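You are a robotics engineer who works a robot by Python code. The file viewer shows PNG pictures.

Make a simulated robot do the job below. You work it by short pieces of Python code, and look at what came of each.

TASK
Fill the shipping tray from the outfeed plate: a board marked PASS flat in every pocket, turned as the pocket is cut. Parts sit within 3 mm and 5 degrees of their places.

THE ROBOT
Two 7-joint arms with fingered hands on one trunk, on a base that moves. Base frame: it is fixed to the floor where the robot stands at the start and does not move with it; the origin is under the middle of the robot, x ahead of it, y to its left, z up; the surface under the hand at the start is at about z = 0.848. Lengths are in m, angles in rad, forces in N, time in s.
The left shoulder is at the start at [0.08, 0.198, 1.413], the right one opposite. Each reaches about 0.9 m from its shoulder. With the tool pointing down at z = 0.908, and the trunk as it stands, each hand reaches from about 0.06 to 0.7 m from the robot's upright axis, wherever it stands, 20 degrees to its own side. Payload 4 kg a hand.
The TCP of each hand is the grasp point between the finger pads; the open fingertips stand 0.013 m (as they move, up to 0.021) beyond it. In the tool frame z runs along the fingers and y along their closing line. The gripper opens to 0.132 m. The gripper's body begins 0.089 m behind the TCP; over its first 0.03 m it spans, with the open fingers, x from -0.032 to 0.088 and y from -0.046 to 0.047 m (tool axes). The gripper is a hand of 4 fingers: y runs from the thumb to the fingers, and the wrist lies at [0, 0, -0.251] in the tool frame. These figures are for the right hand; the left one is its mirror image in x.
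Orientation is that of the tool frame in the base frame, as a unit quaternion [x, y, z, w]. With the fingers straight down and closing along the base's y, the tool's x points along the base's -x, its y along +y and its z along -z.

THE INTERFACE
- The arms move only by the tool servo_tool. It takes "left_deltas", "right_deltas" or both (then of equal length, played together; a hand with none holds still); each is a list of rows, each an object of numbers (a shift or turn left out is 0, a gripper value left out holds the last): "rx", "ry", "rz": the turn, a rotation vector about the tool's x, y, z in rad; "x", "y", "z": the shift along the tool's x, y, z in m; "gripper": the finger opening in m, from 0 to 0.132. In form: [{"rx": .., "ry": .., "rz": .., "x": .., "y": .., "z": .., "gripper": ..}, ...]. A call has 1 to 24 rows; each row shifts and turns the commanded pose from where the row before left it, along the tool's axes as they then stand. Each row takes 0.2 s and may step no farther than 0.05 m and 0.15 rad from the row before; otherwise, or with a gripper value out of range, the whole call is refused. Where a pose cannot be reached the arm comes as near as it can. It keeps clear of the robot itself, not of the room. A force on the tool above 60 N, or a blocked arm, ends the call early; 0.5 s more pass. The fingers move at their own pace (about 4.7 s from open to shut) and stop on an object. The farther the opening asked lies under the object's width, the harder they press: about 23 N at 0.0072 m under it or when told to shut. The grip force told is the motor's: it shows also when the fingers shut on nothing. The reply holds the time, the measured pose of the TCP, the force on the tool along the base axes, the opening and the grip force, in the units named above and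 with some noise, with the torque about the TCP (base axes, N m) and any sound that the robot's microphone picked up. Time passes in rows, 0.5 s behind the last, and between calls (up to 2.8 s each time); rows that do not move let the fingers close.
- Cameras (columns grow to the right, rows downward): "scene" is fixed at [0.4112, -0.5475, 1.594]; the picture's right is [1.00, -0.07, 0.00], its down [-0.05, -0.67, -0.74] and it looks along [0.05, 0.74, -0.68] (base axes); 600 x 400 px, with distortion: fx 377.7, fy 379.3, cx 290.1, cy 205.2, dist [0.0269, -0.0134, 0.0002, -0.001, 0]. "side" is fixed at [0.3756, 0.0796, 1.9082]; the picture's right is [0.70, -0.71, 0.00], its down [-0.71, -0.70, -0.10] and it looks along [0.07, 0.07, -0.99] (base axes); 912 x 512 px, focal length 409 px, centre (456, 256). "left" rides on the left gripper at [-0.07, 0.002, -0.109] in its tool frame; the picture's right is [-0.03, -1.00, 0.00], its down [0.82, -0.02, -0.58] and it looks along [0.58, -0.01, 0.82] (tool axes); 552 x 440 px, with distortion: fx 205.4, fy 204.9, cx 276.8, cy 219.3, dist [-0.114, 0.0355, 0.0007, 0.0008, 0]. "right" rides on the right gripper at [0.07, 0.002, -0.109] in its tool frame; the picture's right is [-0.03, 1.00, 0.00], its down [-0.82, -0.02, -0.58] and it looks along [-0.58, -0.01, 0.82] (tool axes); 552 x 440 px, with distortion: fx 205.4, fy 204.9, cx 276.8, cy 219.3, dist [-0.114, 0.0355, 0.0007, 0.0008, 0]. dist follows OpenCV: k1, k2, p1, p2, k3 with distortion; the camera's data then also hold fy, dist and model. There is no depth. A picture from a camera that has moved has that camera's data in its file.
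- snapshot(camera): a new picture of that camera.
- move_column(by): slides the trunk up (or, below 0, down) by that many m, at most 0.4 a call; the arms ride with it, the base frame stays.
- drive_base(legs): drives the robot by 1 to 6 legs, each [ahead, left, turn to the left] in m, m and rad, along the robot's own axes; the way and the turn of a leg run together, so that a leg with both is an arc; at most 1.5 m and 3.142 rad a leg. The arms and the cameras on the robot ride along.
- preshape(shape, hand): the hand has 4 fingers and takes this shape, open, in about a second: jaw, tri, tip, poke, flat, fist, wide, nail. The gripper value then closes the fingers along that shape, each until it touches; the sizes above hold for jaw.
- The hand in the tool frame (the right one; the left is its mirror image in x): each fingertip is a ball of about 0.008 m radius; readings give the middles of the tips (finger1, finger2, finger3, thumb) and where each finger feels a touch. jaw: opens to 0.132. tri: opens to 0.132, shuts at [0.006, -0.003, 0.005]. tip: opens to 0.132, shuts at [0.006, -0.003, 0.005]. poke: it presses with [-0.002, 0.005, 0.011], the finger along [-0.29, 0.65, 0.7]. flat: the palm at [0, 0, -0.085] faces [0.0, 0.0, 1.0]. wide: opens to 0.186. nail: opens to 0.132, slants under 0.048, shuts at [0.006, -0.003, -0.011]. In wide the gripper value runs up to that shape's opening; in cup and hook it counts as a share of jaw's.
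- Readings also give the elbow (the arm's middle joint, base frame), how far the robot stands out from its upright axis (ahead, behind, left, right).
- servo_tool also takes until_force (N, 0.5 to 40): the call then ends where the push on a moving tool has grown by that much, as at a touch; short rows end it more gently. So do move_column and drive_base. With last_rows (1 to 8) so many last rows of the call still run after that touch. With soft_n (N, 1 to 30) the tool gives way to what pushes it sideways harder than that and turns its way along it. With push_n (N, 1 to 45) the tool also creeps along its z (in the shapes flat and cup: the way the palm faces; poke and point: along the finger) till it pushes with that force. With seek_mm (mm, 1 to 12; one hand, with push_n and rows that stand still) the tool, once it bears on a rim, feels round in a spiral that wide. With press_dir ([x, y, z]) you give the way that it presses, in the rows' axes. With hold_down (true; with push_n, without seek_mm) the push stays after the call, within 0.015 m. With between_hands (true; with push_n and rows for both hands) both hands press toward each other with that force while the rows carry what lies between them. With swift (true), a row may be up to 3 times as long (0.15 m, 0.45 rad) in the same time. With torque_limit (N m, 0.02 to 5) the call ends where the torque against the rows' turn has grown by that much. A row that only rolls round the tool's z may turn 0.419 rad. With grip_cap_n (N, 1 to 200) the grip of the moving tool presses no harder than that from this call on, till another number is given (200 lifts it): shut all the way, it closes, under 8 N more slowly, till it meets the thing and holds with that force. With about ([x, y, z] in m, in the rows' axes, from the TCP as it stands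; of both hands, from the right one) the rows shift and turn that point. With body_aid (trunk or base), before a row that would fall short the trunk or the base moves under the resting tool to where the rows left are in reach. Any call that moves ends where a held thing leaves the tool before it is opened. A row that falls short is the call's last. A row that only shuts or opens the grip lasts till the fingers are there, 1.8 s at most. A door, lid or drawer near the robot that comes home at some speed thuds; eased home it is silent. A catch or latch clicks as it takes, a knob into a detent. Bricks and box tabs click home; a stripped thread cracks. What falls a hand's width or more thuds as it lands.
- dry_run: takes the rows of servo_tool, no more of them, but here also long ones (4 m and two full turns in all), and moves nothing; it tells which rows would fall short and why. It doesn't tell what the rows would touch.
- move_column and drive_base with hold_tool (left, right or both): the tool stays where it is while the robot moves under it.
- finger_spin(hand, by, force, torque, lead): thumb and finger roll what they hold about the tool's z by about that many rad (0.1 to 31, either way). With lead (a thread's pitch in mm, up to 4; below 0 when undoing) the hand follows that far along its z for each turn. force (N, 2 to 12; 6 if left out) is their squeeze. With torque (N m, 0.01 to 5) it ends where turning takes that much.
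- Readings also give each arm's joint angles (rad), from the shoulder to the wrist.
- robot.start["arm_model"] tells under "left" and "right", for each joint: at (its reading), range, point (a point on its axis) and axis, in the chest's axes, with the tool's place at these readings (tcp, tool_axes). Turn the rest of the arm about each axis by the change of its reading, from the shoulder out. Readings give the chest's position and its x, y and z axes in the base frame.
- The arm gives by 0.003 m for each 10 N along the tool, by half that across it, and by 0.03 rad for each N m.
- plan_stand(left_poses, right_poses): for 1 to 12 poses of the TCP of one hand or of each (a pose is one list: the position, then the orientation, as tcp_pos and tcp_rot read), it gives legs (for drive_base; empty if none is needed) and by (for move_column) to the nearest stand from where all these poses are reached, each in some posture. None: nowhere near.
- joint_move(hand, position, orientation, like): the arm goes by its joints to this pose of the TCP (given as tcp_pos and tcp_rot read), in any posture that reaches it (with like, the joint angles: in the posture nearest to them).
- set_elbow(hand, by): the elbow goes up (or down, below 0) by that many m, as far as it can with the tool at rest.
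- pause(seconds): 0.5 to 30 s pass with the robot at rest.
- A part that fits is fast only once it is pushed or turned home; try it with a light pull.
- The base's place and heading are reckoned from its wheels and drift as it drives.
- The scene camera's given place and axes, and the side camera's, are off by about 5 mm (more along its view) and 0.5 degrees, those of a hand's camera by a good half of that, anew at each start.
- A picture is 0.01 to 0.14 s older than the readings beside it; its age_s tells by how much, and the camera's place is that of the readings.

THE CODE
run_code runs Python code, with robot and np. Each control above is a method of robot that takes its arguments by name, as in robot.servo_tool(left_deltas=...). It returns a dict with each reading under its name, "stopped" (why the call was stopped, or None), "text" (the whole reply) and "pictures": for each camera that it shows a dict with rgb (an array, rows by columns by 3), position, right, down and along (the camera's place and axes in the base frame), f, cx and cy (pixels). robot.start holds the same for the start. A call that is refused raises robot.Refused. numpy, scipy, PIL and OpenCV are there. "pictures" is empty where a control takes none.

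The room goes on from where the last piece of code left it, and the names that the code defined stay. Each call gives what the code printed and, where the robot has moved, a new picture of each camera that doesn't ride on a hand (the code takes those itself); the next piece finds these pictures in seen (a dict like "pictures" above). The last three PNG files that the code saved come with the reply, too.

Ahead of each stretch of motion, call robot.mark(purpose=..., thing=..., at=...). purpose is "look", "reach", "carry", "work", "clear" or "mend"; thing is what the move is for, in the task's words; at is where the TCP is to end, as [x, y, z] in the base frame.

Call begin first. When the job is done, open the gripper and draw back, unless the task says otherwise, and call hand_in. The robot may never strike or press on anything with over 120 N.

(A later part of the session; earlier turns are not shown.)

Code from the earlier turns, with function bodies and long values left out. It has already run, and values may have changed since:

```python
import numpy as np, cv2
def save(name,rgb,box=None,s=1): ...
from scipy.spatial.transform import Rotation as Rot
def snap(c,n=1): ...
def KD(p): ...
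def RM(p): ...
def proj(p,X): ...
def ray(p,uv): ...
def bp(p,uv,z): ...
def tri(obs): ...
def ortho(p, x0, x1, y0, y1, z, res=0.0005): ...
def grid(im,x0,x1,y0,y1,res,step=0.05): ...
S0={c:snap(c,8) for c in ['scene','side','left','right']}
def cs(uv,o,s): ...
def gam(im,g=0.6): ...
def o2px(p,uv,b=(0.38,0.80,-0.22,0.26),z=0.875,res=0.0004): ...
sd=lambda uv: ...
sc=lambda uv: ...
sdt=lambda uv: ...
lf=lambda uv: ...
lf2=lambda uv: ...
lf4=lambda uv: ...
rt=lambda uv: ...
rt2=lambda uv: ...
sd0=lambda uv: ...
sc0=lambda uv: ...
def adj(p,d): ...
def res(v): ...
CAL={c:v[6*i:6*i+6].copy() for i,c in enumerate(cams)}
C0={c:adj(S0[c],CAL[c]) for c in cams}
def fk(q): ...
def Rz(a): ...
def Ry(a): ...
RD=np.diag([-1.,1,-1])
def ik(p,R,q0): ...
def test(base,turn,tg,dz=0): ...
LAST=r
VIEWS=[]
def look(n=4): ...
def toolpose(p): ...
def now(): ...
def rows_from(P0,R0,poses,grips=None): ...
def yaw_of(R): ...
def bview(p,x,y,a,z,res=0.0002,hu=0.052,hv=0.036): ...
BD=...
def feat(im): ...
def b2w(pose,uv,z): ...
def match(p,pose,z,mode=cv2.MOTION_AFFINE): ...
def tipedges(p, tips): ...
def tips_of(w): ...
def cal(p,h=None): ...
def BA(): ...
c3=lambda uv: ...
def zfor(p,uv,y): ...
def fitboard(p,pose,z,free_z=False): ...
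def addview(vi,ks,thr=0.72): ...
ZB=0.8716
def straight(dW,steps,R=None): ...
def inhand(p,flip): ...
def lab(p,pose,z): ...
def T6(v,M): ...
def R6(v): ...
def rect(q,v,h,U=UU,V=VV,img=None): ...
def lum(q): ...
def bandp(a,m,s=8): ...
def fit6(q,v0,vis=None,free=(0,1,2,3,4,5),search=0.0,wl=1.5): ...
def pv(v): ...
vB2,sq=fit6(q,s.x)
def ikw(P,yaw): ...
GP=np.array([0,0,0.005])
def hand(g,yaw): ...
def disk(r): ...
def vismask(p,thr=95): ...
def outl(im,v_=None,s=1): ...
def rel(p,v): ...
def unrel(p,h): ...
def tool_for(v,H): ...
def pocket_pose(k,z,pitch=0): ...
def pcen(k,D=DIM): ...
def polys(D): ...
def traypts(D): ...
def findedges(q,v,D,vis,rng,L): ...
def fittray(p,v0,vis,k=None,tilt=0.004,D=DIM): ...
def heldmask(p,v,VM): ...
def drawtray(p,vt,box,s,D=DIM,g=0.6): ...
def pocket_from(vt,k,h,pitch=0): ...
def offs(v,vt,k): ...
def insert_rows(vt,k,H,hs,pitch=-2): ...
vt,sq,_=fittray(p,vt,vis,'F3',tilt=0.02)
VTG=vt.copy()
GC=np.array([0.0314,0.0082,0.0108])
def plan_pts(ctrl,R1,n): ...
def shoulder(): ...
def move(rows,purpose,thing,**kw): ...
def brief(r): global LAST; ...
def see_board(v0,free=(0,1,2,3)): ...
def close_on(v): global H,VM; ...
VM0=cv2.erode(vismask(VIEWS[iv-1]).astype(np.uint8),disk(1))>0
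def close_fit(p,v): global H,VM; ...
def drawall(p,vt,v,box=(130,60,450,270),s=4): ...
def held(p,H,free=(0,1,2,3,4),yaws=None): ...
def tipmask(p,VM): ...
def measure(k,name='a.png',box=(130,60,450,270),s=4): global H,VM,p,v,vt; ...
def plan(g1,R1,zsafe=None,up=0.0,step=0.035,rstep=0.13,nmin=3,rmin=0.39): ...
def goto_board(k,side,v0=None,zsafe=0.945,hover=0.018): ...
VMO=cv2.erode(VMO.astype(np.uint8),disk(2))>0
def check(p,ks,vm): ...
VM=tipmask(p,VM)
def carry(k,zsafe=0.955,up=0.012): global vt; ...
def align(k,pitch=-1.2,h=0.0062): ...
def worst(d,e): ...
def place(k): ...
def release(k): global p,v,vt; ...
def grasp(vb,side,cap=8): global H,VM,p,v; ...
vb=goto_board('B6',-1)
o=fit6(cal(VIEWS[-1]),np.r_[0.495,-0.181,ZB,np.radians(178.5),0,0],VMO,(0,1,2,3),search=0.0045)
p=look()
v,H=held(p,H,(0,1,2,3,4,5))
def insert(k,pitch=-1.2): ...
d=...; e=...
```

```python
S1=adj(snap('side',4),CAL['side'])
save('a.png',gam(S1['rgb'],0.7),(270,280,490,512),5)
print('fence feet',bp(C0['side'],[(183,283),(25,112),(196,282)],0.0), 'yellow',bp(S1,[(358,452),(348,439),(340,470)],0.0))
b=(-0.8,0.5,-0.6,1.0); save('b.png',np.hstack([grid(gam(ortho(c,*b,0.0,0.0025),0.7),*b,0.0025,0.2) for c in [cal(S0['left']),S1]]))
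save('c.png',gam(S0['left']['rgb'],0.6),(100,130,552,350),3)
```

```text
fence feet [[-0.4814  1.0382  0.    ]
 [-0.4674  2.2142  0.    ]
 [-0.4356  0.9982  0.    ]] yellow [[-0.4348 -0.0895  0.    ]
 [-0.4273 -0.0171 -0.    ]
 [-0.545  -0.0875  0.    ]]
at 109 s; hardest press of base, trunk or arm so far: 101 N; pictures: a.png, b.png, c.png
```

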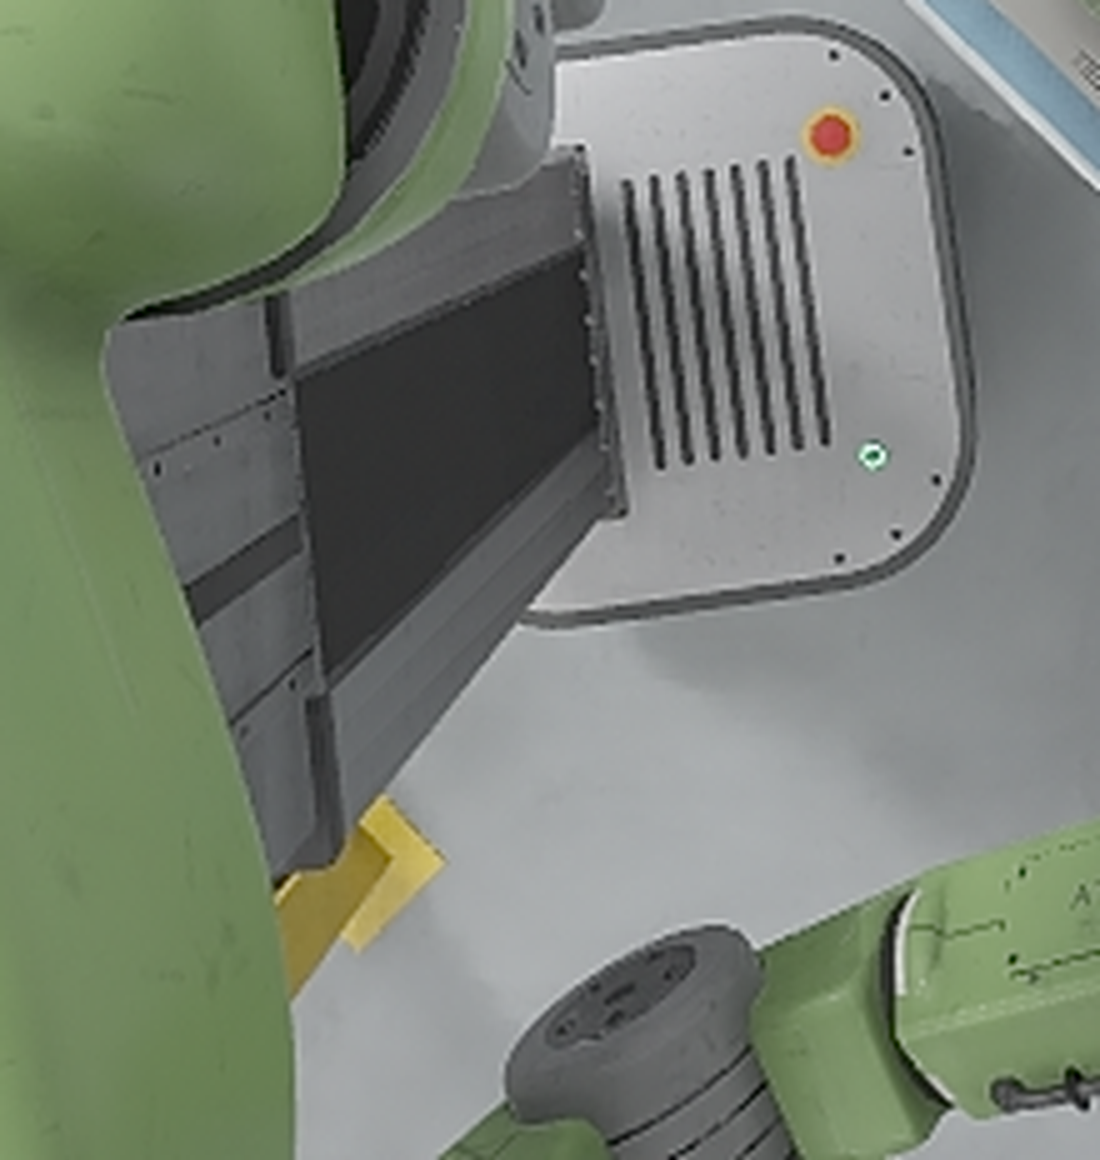

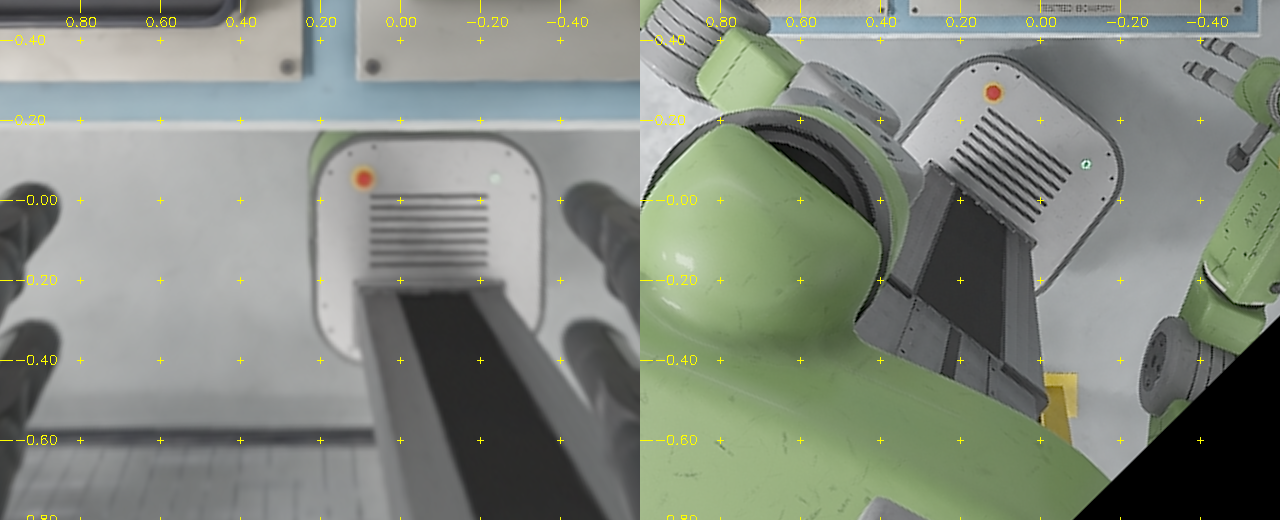

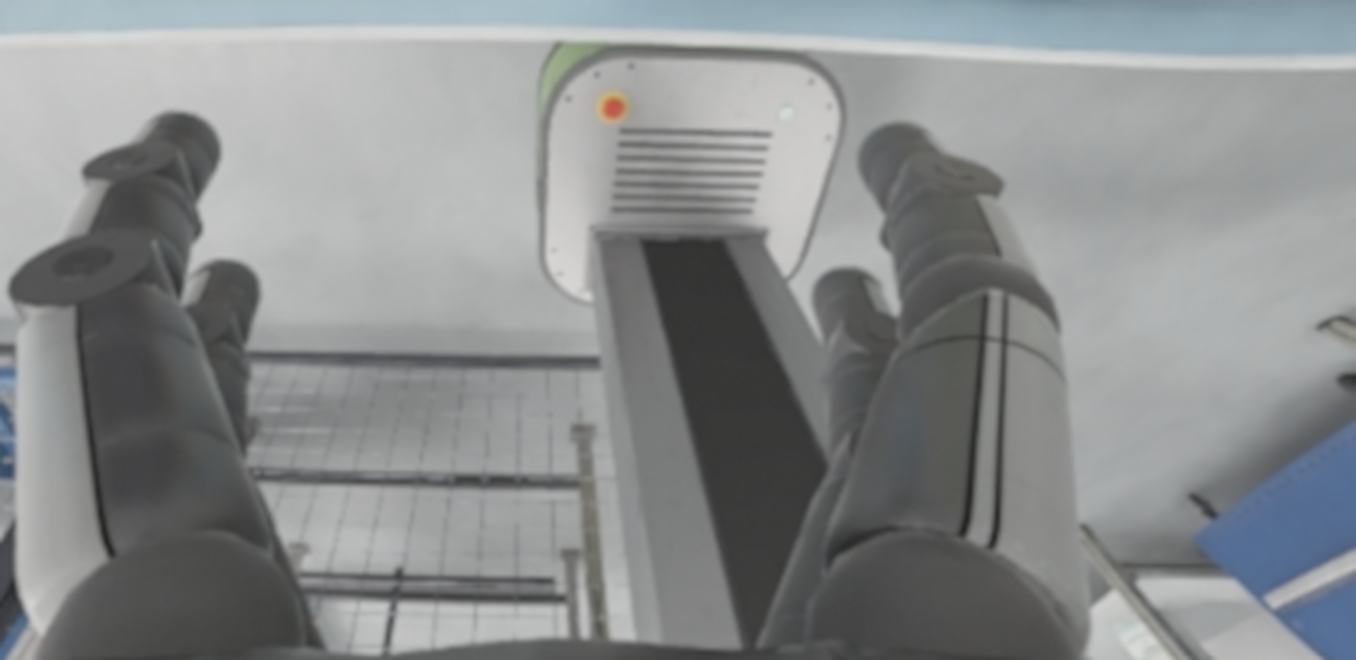

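```python
bx,by,bh=LAST['robot x, y, heading']; nb_=np.array([-0.04,0.045]); nh=np.radians(-28); dth=nh-bh
v0=np.r_[BD['B1'][:2],ZB,BD['B1'][2],0,0]; gt=T6(v0,GC); gt[2]=0.918
gpre=np.r_[bx,by,0]+Rz(-dth)@(gt-np.r_[nb_,0]); Rpre=Rz(-dth)@R6(v0)@Rz(-np.pi/2)@RD; print(gpre)
rows=plan(gpre,Rpre,zsafe=0.95,up=0.008,step=0.042); rows[0]['gripper']=0.028
move(rows,"reach","board marked PASS")
dloc=(Rz(-bh)@np.r_[nb_-[bx,by],0])[:2]; A=np.array([[np.sin(dth),-(1-np.cos(dth))],[1-np.cos(dth),np.sin(dth)]])/dth
a,l=np.linalg.solve(A,dloc); print(a,l,dth)
pre=look()
robot.mark(purpose="reach",thing="board marked PASS",at=[float(x) for x in gt])
r=robot.drive_base(legs=[[float(a),float(l),float(dth)]]); brief(r); print(r['robot x, y, heading'],shoulder(),r['right_tcp_pos'])
p=look(); save('a.png',gam(p['rgb'],0.8),None,2)
o=fit6(cal(p),v0,VMO,(0,1,2,3),search=0.0075); print(pv(o[0]),o[1])
```

```text
[0.6278 0.1558 0.918 ]
time_s: 113.1
left_wrist_force: [-0.5, -0.3, 0.6]
left_width: 0.0273
left_grip_force: 0.0
left_fingertips: [[-0.0183, 0.0219, 0.0051], [0.0185, 0.0222, 0.0047], [0.0182, -0.0218, 0.0056], [-0.0179, -0.0224, 0.0053]]
left_joint angles: [0.506, -0.616, 1.454, 0.813, 0.679, -2.028, 2.246]
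pinch [0.6293 0.1553 0.9152] yaw -8.34 tilt [-0.12  0.09 -0.  ] 

-0.078038189927369 -0.1167404056326341 0.16430780944158774
time_s: 115.0
left_wrist_force: [0.5, 0.7, 0.9]
left_width: 0.0273
left_grip_force: 0.1
left_fingertips: [[-0.0183, 0.0219, 0.0051], [0.0185, 0.0222, 0.0047], [0.0182, -0.0218, 0.0056], [-0.0179, -0.0224, 0.0053]]
left_joint angles: [0.508, -0.62, 1.456, 0.815, 0.677, -2.026, 2.244]
pinch [0.4834 0.189  0.9167] yaw 1.17 tilt [-0.07 -0.06  0.  ] 

[-0.0387, 0.0434, -0.482] [0.1236 0.1821 1.4087] [0.2424, -0.2219, 0.9864]
[0.4924 0.1548 0.8722] [90.84  0.    0.  ] (np.float64(0.81), np.float64(0.96), 4934)
at 115 s; hardest press of base, trunk or arm so far: 101 N; pictures: scene, side, a.png
```

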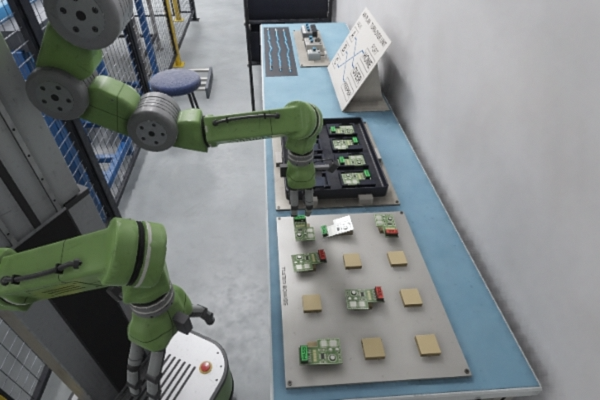

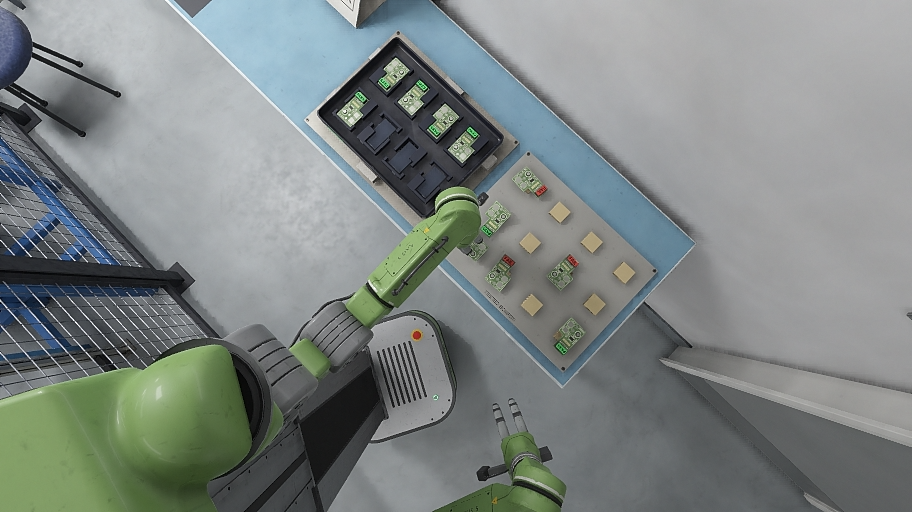

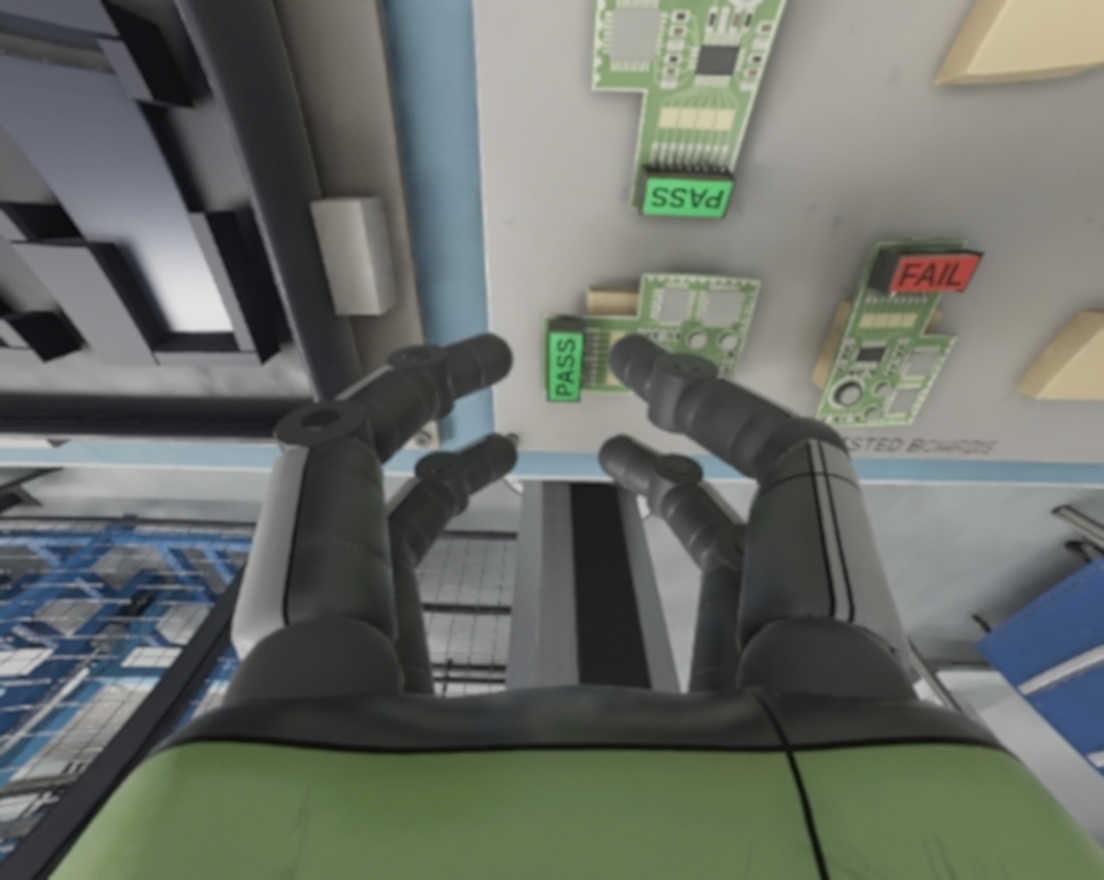

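```python
_move=move
def elbow_path(rows):
    CH=np.array(LAST['chest position']); RB=np.array(LAST['chest axes']).T; qj=np.array(LAST['left_joint angles']); P,R=now(); E=[]
    for w in rows:
        P=P+R@np.array([w.get(k,0) for k in 'xyz']); R=R@Rot.from_rotvec([w.get(k,0) for k in('rx','ry','rz')]).as_matrix()
        qj,e=ik(RB.T@(P-CH),RB.T@R,qj); E.append(fk(qj)[2][2][:2])
    return np.array(E),qj
def move(rows,purpose,thing,**kw):
    E,qj=elbow_path(rows); m=E[:,1]+np.clip(E[:,0],0,0.05)*0.5
    if m.min()<0.14: raise RuntimeError('elbow near trunk %s'%E[m.argmin()])
    return _move(rows,purpose,thing,**kw)
vb=o[0]
o2=fit6(cal(p),vB2,VMO,search=0.003); print('B2',pv(o2[0]),o2[1],T6(o2[0],GC),T6(vB2,GC))
v=grasp(vb,-1)
```

```text
B2 [0.5769 0.1567 0.8708] [183.71  26.02  -0.12] (np.float64(0.42), np.float64(0.88), 7411) [0.5445 0.1464 0.8667] [0.545  0.1479 0.8699]
time_s: 117.3
left_wrist_force: [0.2, 0.1, 0.4]
left_width: 0.0278
left_grip_force: 0.0
left_fingertips: [[-0.0183, 0.0219, 0.0051], [0.0185, 0.0222, 0.0047], [0.0182, -0.0218, 0.0056], [-0.0179, -0.0224, 0.0053]]
left_joint angles: [0.499, -0.572, 1.363, 0.791, 0.625, -1.925, 2.199]
stopped in row 5 (left hand): the force on the tool changed by as much as was asked; the commanded pose now lies on the row's line, as far along as the tool got
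pinch [0.4851 0.188  0.8832] yaw 1.10 tilt [-0.17  0.06 -0.  ] 

down [0.4907 0.1553 0.8723] [90.71  0.    0.  ] (np.float64(0.86), np.float64(0.94), 3782) pinch in board [0.0328 0.0051 0.0109]
Traceback (most recent call last):
  File "code63", line 15, in <module>
    v=grasp(vb,-1)
  File "code53", line 11, in grasp
    if abs(d[0]-gc[0])>0.003 or abs(d[1]-gc[1])>0.0025 or d[2]>0.0125: raise RuntimeError('check before closing')
                                                                       ^^^^^^^^^^^^^^^^^^^^^^^^^^^^^^^^^^^^^^^^^^
RuntimeError: check before closing
at 117 s; hardest press of base, trunk or arm so far: 101 N; pictures: scene, side, b.png
```

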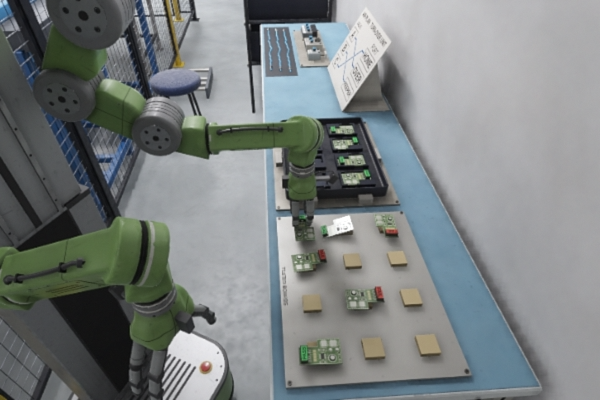

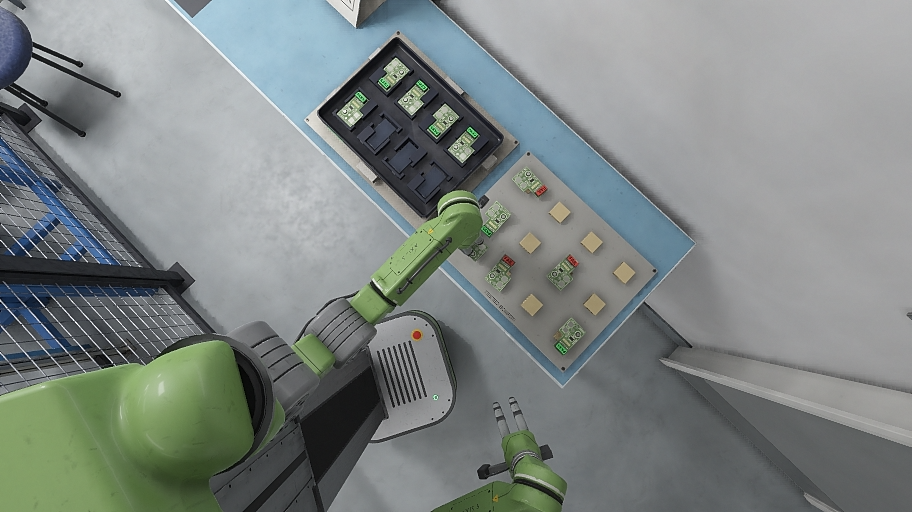

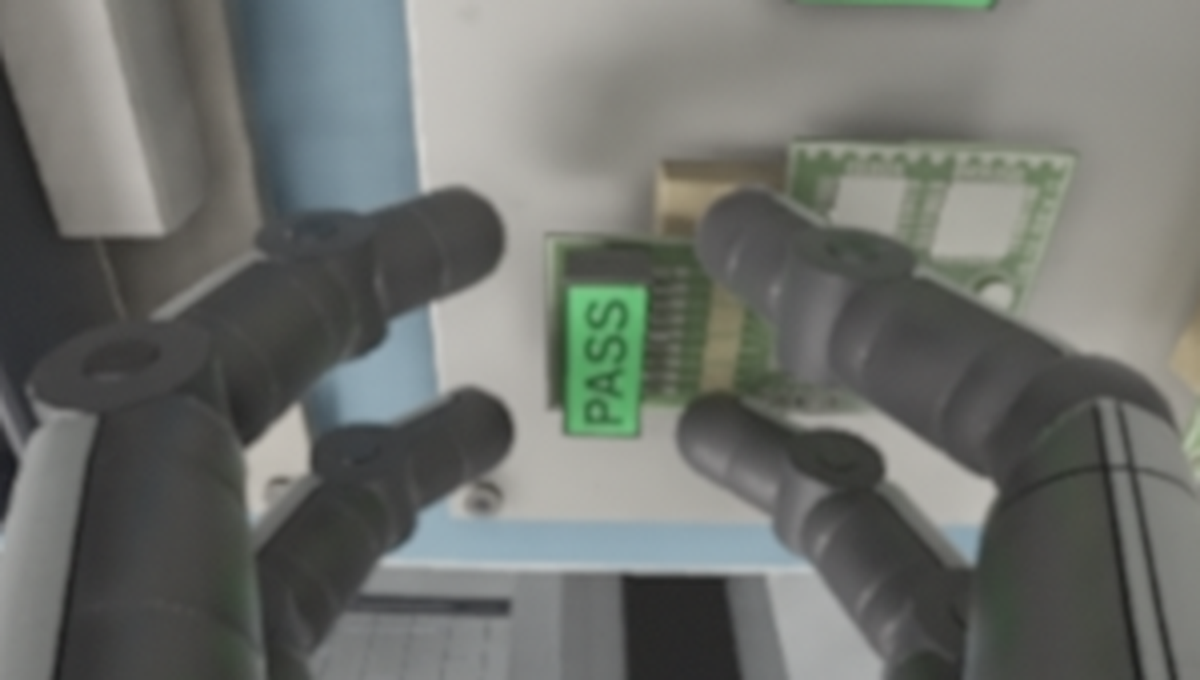

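```python
move([{'x':0.0016,'y':-0.0006,'z':-0.0004},{'x':0.0016,'y':-0.0006,'z':0.0003}],"reach","board marked PASS")
def finish_grasp(free=(0,1,2,3)):
    global VM,H,p,v
    gc=np.array([0.0313,0.0085,0.0108])
    p=look(3); v,sq=fit6(cal(p),v,VMO,free,search=0.0015); P,R=toolpose(p); d=R6(v).T@(P+R@GP-v[:3]); print('down',pv(v),sq,'pinch in board',d)
    save('b.png',gam(p['rgb'],0.7),(130,120,430,290),4)
    if abs(d[0]-gc[0])>0.003 or abs(d[1]-gc[1])>0.002 or d[2]>0.0122: raise RuntimeError('check before closing')
    dx=float((R.T@R6(v)@[0,gc[1]-d[1],0])[0]); rows=[{'gripper':0.0},{},{}]
    if abs(dx)>0.0008: rows=[{'x':dx*0.7,'gripper':0.0}]+rows
    move(rows,"reach","board marked PASS",grip_cap_n=8)
    p=look(); VM=tipmask(p,vismask(p)|VM0); v,H=held(p,rel(p,v),free); save('b.png',gam(p['rgb'],0.7),(130,120,430,290),4)
finish_grasp()
```

```text
time_s: 118.2
left_wrist_force: [-0.7, 0.6, 0.4]
left_width: 0.0278
left_grip_force: 0.0
left_fingertips: [[-0.0183, 0.0219, 0.0051], [0.0185, 0.0222, 0.0047], [0.0182, -0.0218, 0.0056], [-0.0179, -0.0224, 0.0053]]
left_joint angles: [0.494, -0.592, 1.372, 0.801, 0.625, -1.925, 2.204]
pinch [0.4822 0.1853 0.8828] yaw 1.10 tilt [-0.05 -0.02  0.  ] 

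down [0.4913 0.1545 0.8717] [90.72  0.    0.  ] (np.float64(0.85), np.float64(0.95), 4264) pinch in board [0.0308 0.0087 0.0111]
time_s: 119.9
left_wrist_force: [-0.3, -0.8, -0.1]
left_mean force: [0.11, -0.04, 0.51]
left_width: 0.0072
left_grip_force: 8.1
left_fingertips: [[-0.0185, 0.0136, 0.0054], [0.0176, 0.0064, 0.0037], [0.0182, -0.0075, 0.0043], [-0.0191, -0.0098, 0.0048]]
left_touch: [[-0.0143, 0.0094, 0.0043], [0.0151, 0.0022, 0.0042], [0.0131, -0.0047, 0.004], [-0.0174, -0.0063, 0.0073]]
left_joint angles: [0.496, -0.592, 1.372, 0.803, 0.625, -1.925, 2.203]
pinch [0.482  0.1852 0.8829] yaw 1.08 tilt [-0.1  -0.05  0.  ] 

held [0.4899 0.1581 0.8723] [92.15  0.    0.  ] (np.float64(0.23), np.float64(0.36), 3202) pinch in board [0.0273 0.0068 0.0107]
at 120 s; hardest press of base, trunk or arm so far: 101 N; pictures: scene, side, b.png
```

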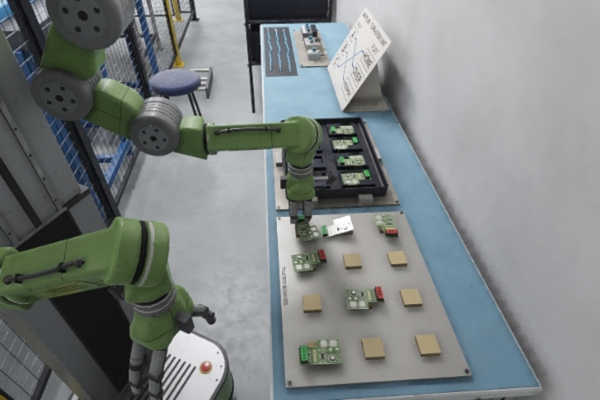

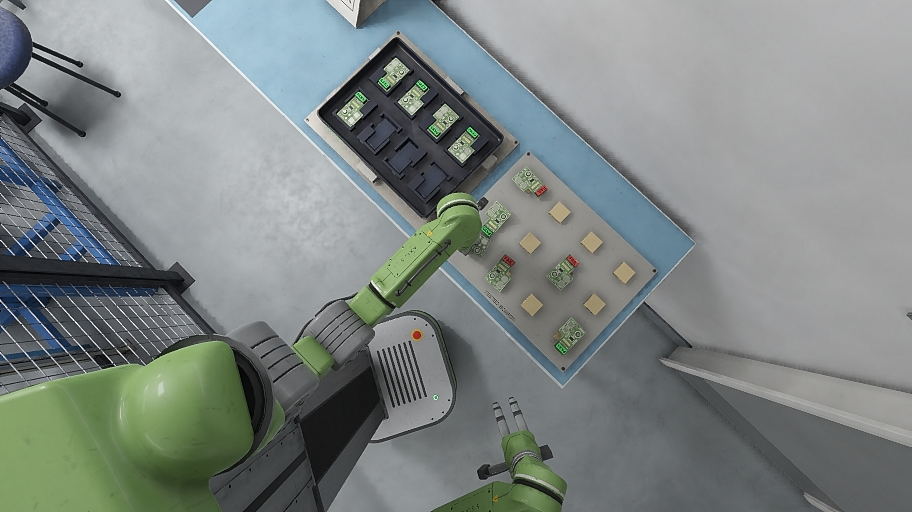

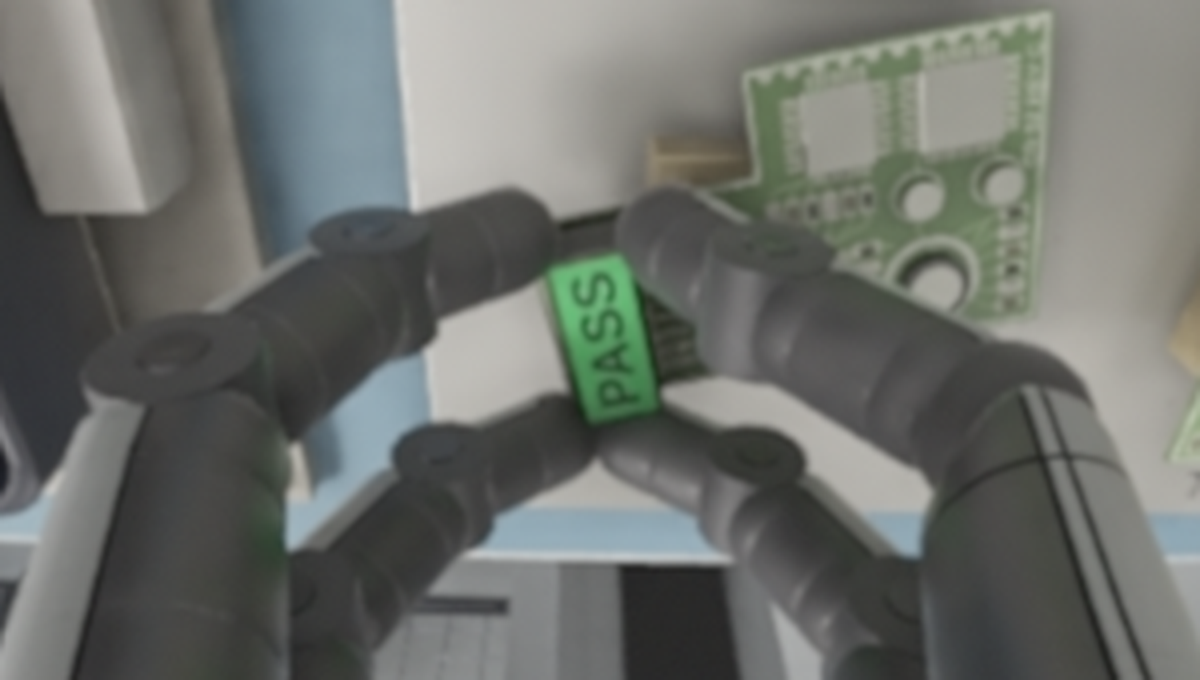

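```python
_held=held
def held(p,H,free=(0,1,2,3,4),yaws=None):
    v,sq=fit6(cal(p),unrel(p,H),VM,free)
    return _held(p,H,free,yaws if (yaws is not None or (sq[0]>0.42 and sq[1]>0.8)) else [-15,-12,-9,-6,-3,3,6,9,12,15])
p=look(); v0=np.r_[0.4913,0.1545,0.8717,np.radians(90.72),0,0]
v,H=held(p,rel(p,v0),(0,1,2,3),yaws=[12,14,16]); v,H=held(p,H,(0,1,2,3,4,5))
sq=fit6(cal(p),v,VM)[1]; assert sq[0]>0.6 and sq[1]>0.8
VTG[:2]+=[-0.0003,-0.001]
def carry(k,zsafe=0.955,up=0.012):
    global vt
    vt=VTG.copy(); t=pocket_from(vt,k,0.010,np.radians(-0.7)); t[2]=0.8963; g,R1=tool_for(t,H)
    rows=plan(g,R1,zsafe=zsafe,up=up,step=0.038); print(len(rows),'rows')
    move(rows,"carry","board marked PASS"); return measure(k)
carry('N2')
```

```text
held [0.4994 0.1556 0.8723] [104.84   0.     0.  ] (np.float64(0.82), np.float64(0.91), 5902) pinch in board [0.0331 0.0092 0.0106]
held [0.4993 0.1555 0.8723] [104.7   -0.33   1.8 ] (np.float64(0.83), np.float64(0.93), 5873) pinch in board [0.0332 0.0095 0.0101]
18 rows
time_s: 124.0
left_wrist_force: [-0.1, -0.1, 0.3]
left_width: 0.0079
left_grip_force: 8.3
left_fingertips: [[-0.0177, 0.014, 0.0035], [0.0176, 0.0064, 0.0037], [0.0182, -0.0075, 0.0043], [-0.019, -0.0096, 0.0048]]
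left_touch: [[-0.0156, 0.0102, 0.0055], [0.0159, 0.0011, 0.0043], [0.0129, -0.0054, 0.0041], [-0.0168, -0.0041, 0.0051]]
left_joint angles: [1.044, 0.281, 0.723, 0.628, 0.709, -2.021, -0.105]
pinch [0.5645 0.4464 0.9092] yaw -102.68 tilt [ 0.66 -2.21 -0.01] 

held [0.5317 0.4356 0.8994] [ 2.17  0.24 -2.18] (np.float64(0.62), np.float64(0.9), 5891) pinch in board [0.0331 0.0091 0.0102]
tray [0.5991 0.4811 0.8873] [ 0.42 -0.03 -0.42] (439, 0.25)
N2 board off pocket mm [-1.1  0.9 11.8] deg [ 1.75  0.26 -1.75]
at 124 s; hardest press of base, trunk or arm so far: 101 N; pictures: scene, side, a.png
```

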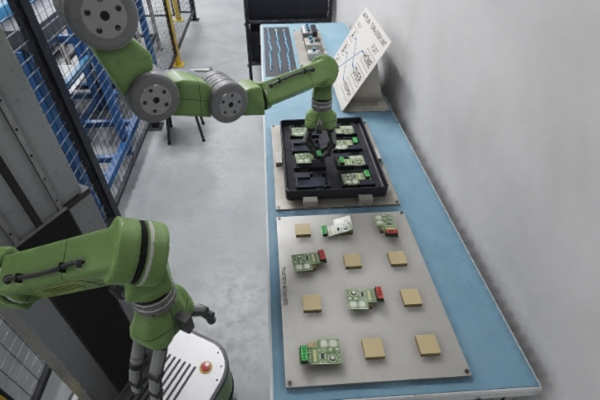

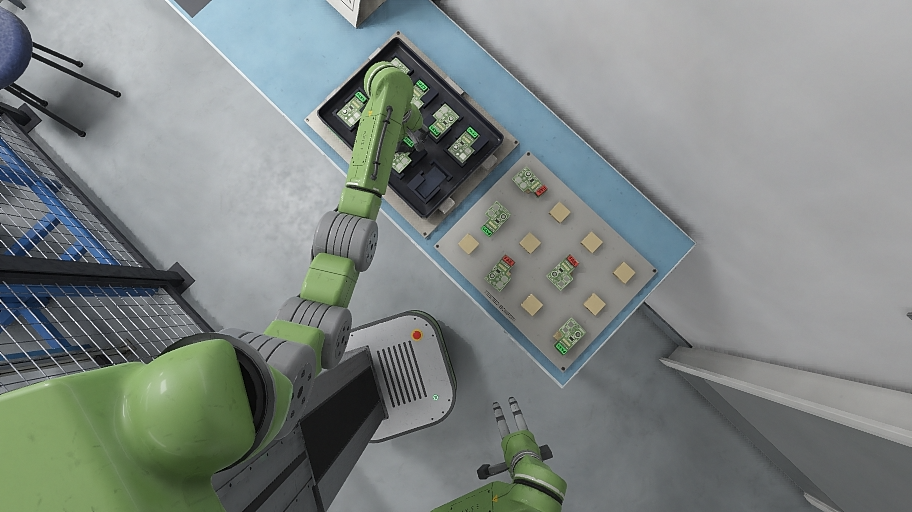

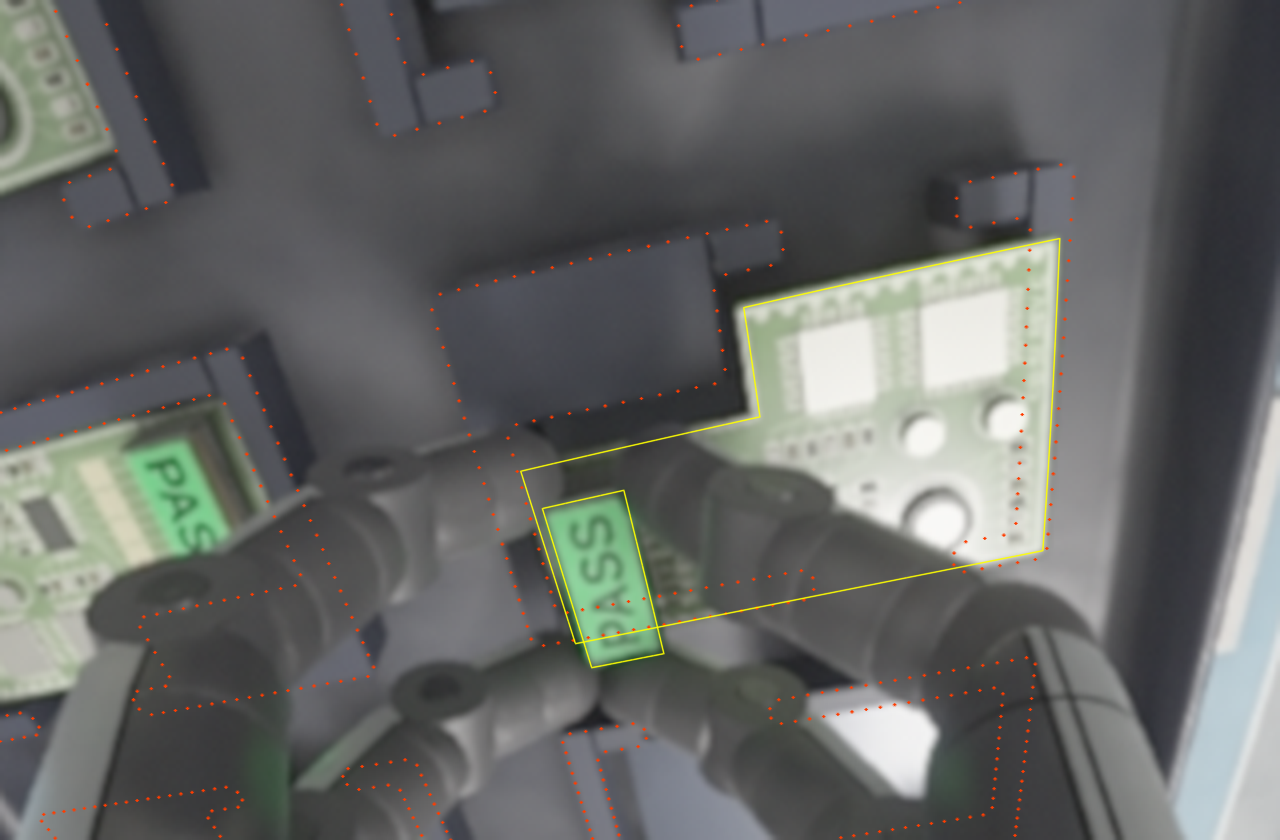

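```python
place('N2')
```

```text
N2 board off pocket mm [-1.1  0.9 11.8] deg [ 1.75  0.26 -1.75]
time_s: 124.8
left_wrist_force: [0.6, 0.2, -1.3]
left_width: 0.0079
left_grip_force: 7.7
left_fingertips: [[-0.0177, 0.014, 0.0035], [0.0176, 0.0064, 0.0037], [0.0182, -0.0075, 0.0043], [-0.019, -0.0096, 0.0048]]
left_touch: [[-0.0152, 0.0106, 0.0049], [0.0159, 0.0004, 0.0039], [0.0135, -0.0056, 0.0042], [-0.0171, -0.0047, 0.0061]]
left_joint angles: [1.03, 0.248, 0.723, 0.667, 0.675, -1.99, -0.145]
pinch [0.5652 0.443  0.9018] yaw -104.83 tilt [ 1.02 -0.33 -0.  ] 

held [0.5322 0.4338 0.8913] [ 0.04 -0.56 -0.45] (np.float64(0.62), np.float64(0.9), 5899) pinch in board [0.0331 0.0091 0.0102]
tray [0.5987 0.4802 0.8853] [ 0.28 -0.01 -0.32] (445, 0.26)
N2 board off pocket mm [-0.1 -0.1  5.7] deg [-0.25 -0.55 -0.14]
N2 board off pocket mm [-0.1 -0.1  5.7] deg [-0.25 -0.55 -0.14]
time_s: 126.7
left_wrist_force: [0.1, 0.2, 0.3]
left_width: 0.008
left_grip_force: 7.9
left_fingertips: [[-0.0177, 0.014, 0.0035], [0.0176, 0.0064, 0.0037], [0.0183, -0.0083, 0.0039], [-0.019, -0.0096, 0.0048]]
left_touch: [[-0.0147, 0.0106, 0.0054], [0.0159, 0.0013, 0.0032], [0.0137, -0.0061, 0.0044], [-0.0167, -0.0035, 0.0047]]
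left_joint angles: [1.028, 0.26, 0.702, 0.658, 0.658, -1.965, -0.15]
stopped in row 7 (left hand): the force on the tool changed by as much as was asked; the commanded pose now lies on the row's line, as far along as the tool got
pinch [0.5678 0.4443 0.8969] yaw -104.45 tilt [ 0.94 -0.19 -0.  ] 

held [0.5349 0.4349 0.8862] [ 0.35 -0.94 -0.56] (np.float64(0.62), np.float64(0.89), 5896) pinch in board [0.0331 0.0091 0.0102]
tray [0.6003 0.4809 0.8864] [ 0.35 -0.05 -0.37] (458, 0.25)
N2 board off pocket mm [ 0.8  0.3 -0.4] deg [-0.   -0.9  -0.19]
time_s: 128.5
left_wrist_force: [0.3, 0.4, 1.6]
left_width: 0.0286
left_grip_force: 0.0
left_fingertips: [[-0.0178, 0.0214, 0.0046], [0.018, 0.0212, 0.0052], [0.0186, -0.0256, 0.006], [-0.0178, -0.0209, 0.0051]]
left_touch: [-, -, [0.016, -0.0251, 0.0149], -]
left_joint angles: [1.028, 0.251, 0.712, 0.663, 0.66, -1.976, -0.145]
pinch [0.5653 0.4443 0.8991] yaw -104.40 tilt [ 0.94 -0.05 -0.  ] 

(np.float64(0.51), np.float64(0.95), 6392)
N2 board off pocket mm [-1.  -0.9 -4.3] deg [ 0.02  0.14 -0.47]
at 129 s; hardest press of base, trunk or arm so far: 101 N; pictures: scene, side, a.png, b.png
```

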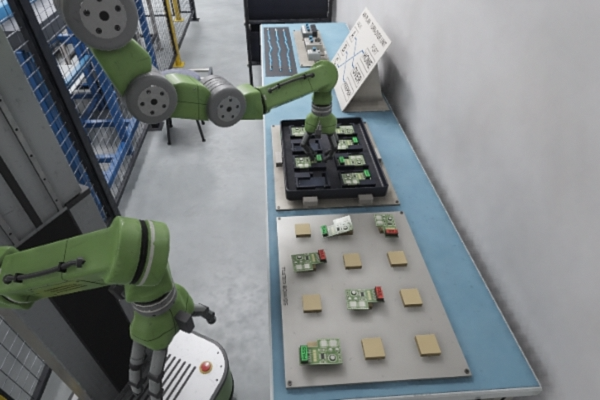

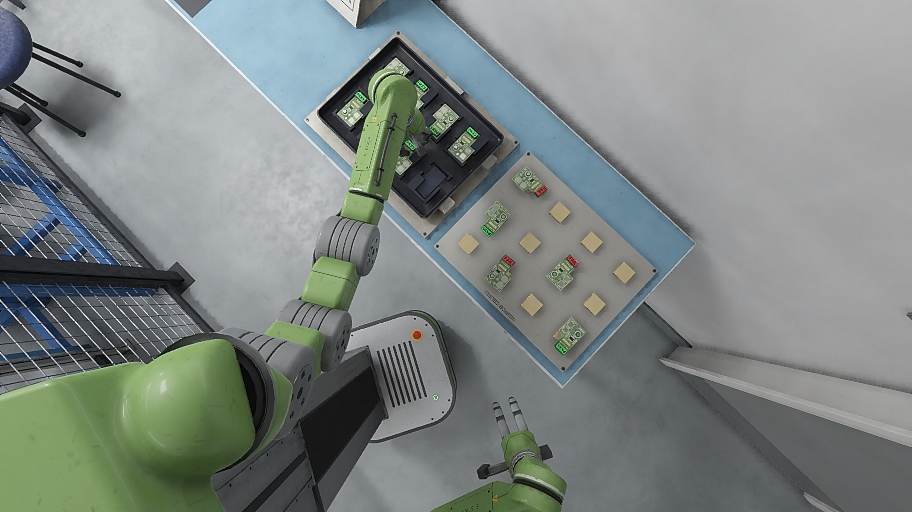

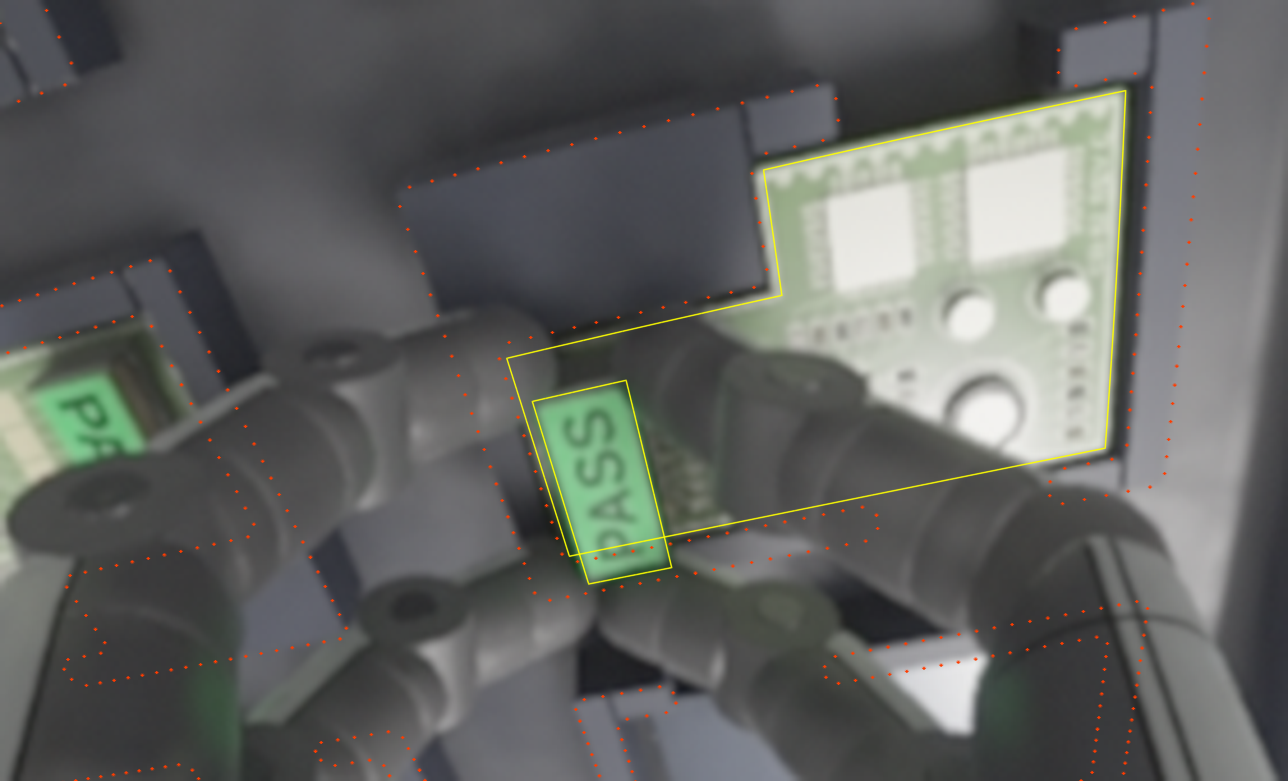

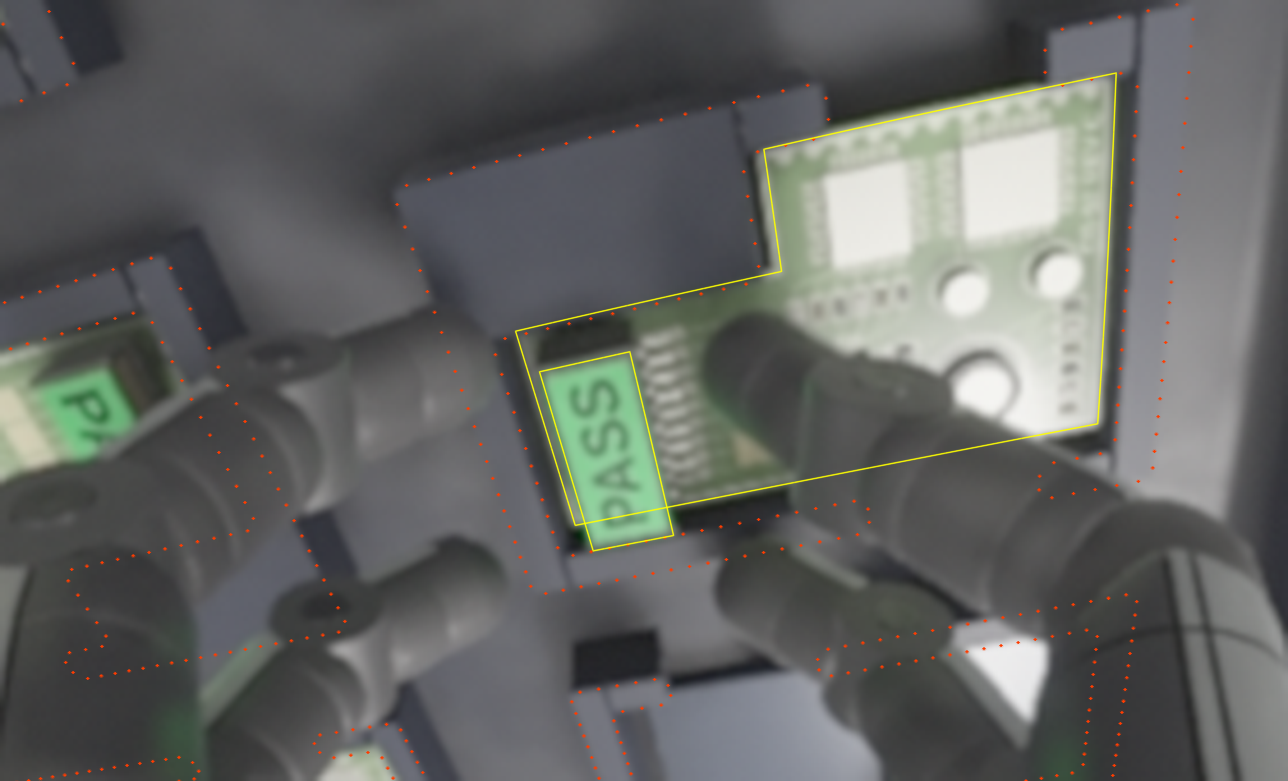

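```python
VTG[:2]=[0.5991,0.4806]; VTG[3]=np.radians(0.35)
g=np.array([0.5592,0.1474,0.903]); R1=Rz(np.radians(-88))@RD
rows=plan(g,R1,zsafe=0.945,up=0.008,step=0.04); rows[0]['gripper']=0.03; rows[2]['gripper']=0.047
move(rows,"reach","board marked PASS")
v0=vB2.copy(); v0[:2]+=[-0.0005,-0.001]
vb=see_board(v0,(0,1,2,3,4,5)); p=VIEWS[-1]; save('b.png',gam(p['rgb'],0.7),(130,100,430,290),4)
print('foot',T6(vb,np.array([0.0416,0.009,-0.0016])))
```

```text
time_s: 131.4
left_wrist_force: [0.3, 0.7, -0.6]
left_width: 0.0478
left_grip_force: 0.1
left_fingertips: [[-0.018, 0.0305, 0.0045], [0.0183, 0.0307, 0.0044], [0.0174, -0.0307, 0.0048], [-0.0182, -0.0312, 0.0042]]
left_joint angles: [0.401, -0.166, 1.082, 0.738, 0.681, -2.035, 0.801]
pinch [0.5596 0.1468 0.9006] yaw -87.89 tilt [-0.2  -0.07  0.  ] 

board [0.5777 0.1579 0.8702] [182.37  17.97   1.51] (np.float64(0.8), np.float64(0.91), 6900) grasp [0.5448 0.1486 0.871 ]
foot [0.539  0.1473 0.856 ]
at 131 s; hardest press of base, trunk or arm so far: 101 N; pictures: scene, side, a.png, b.png
```

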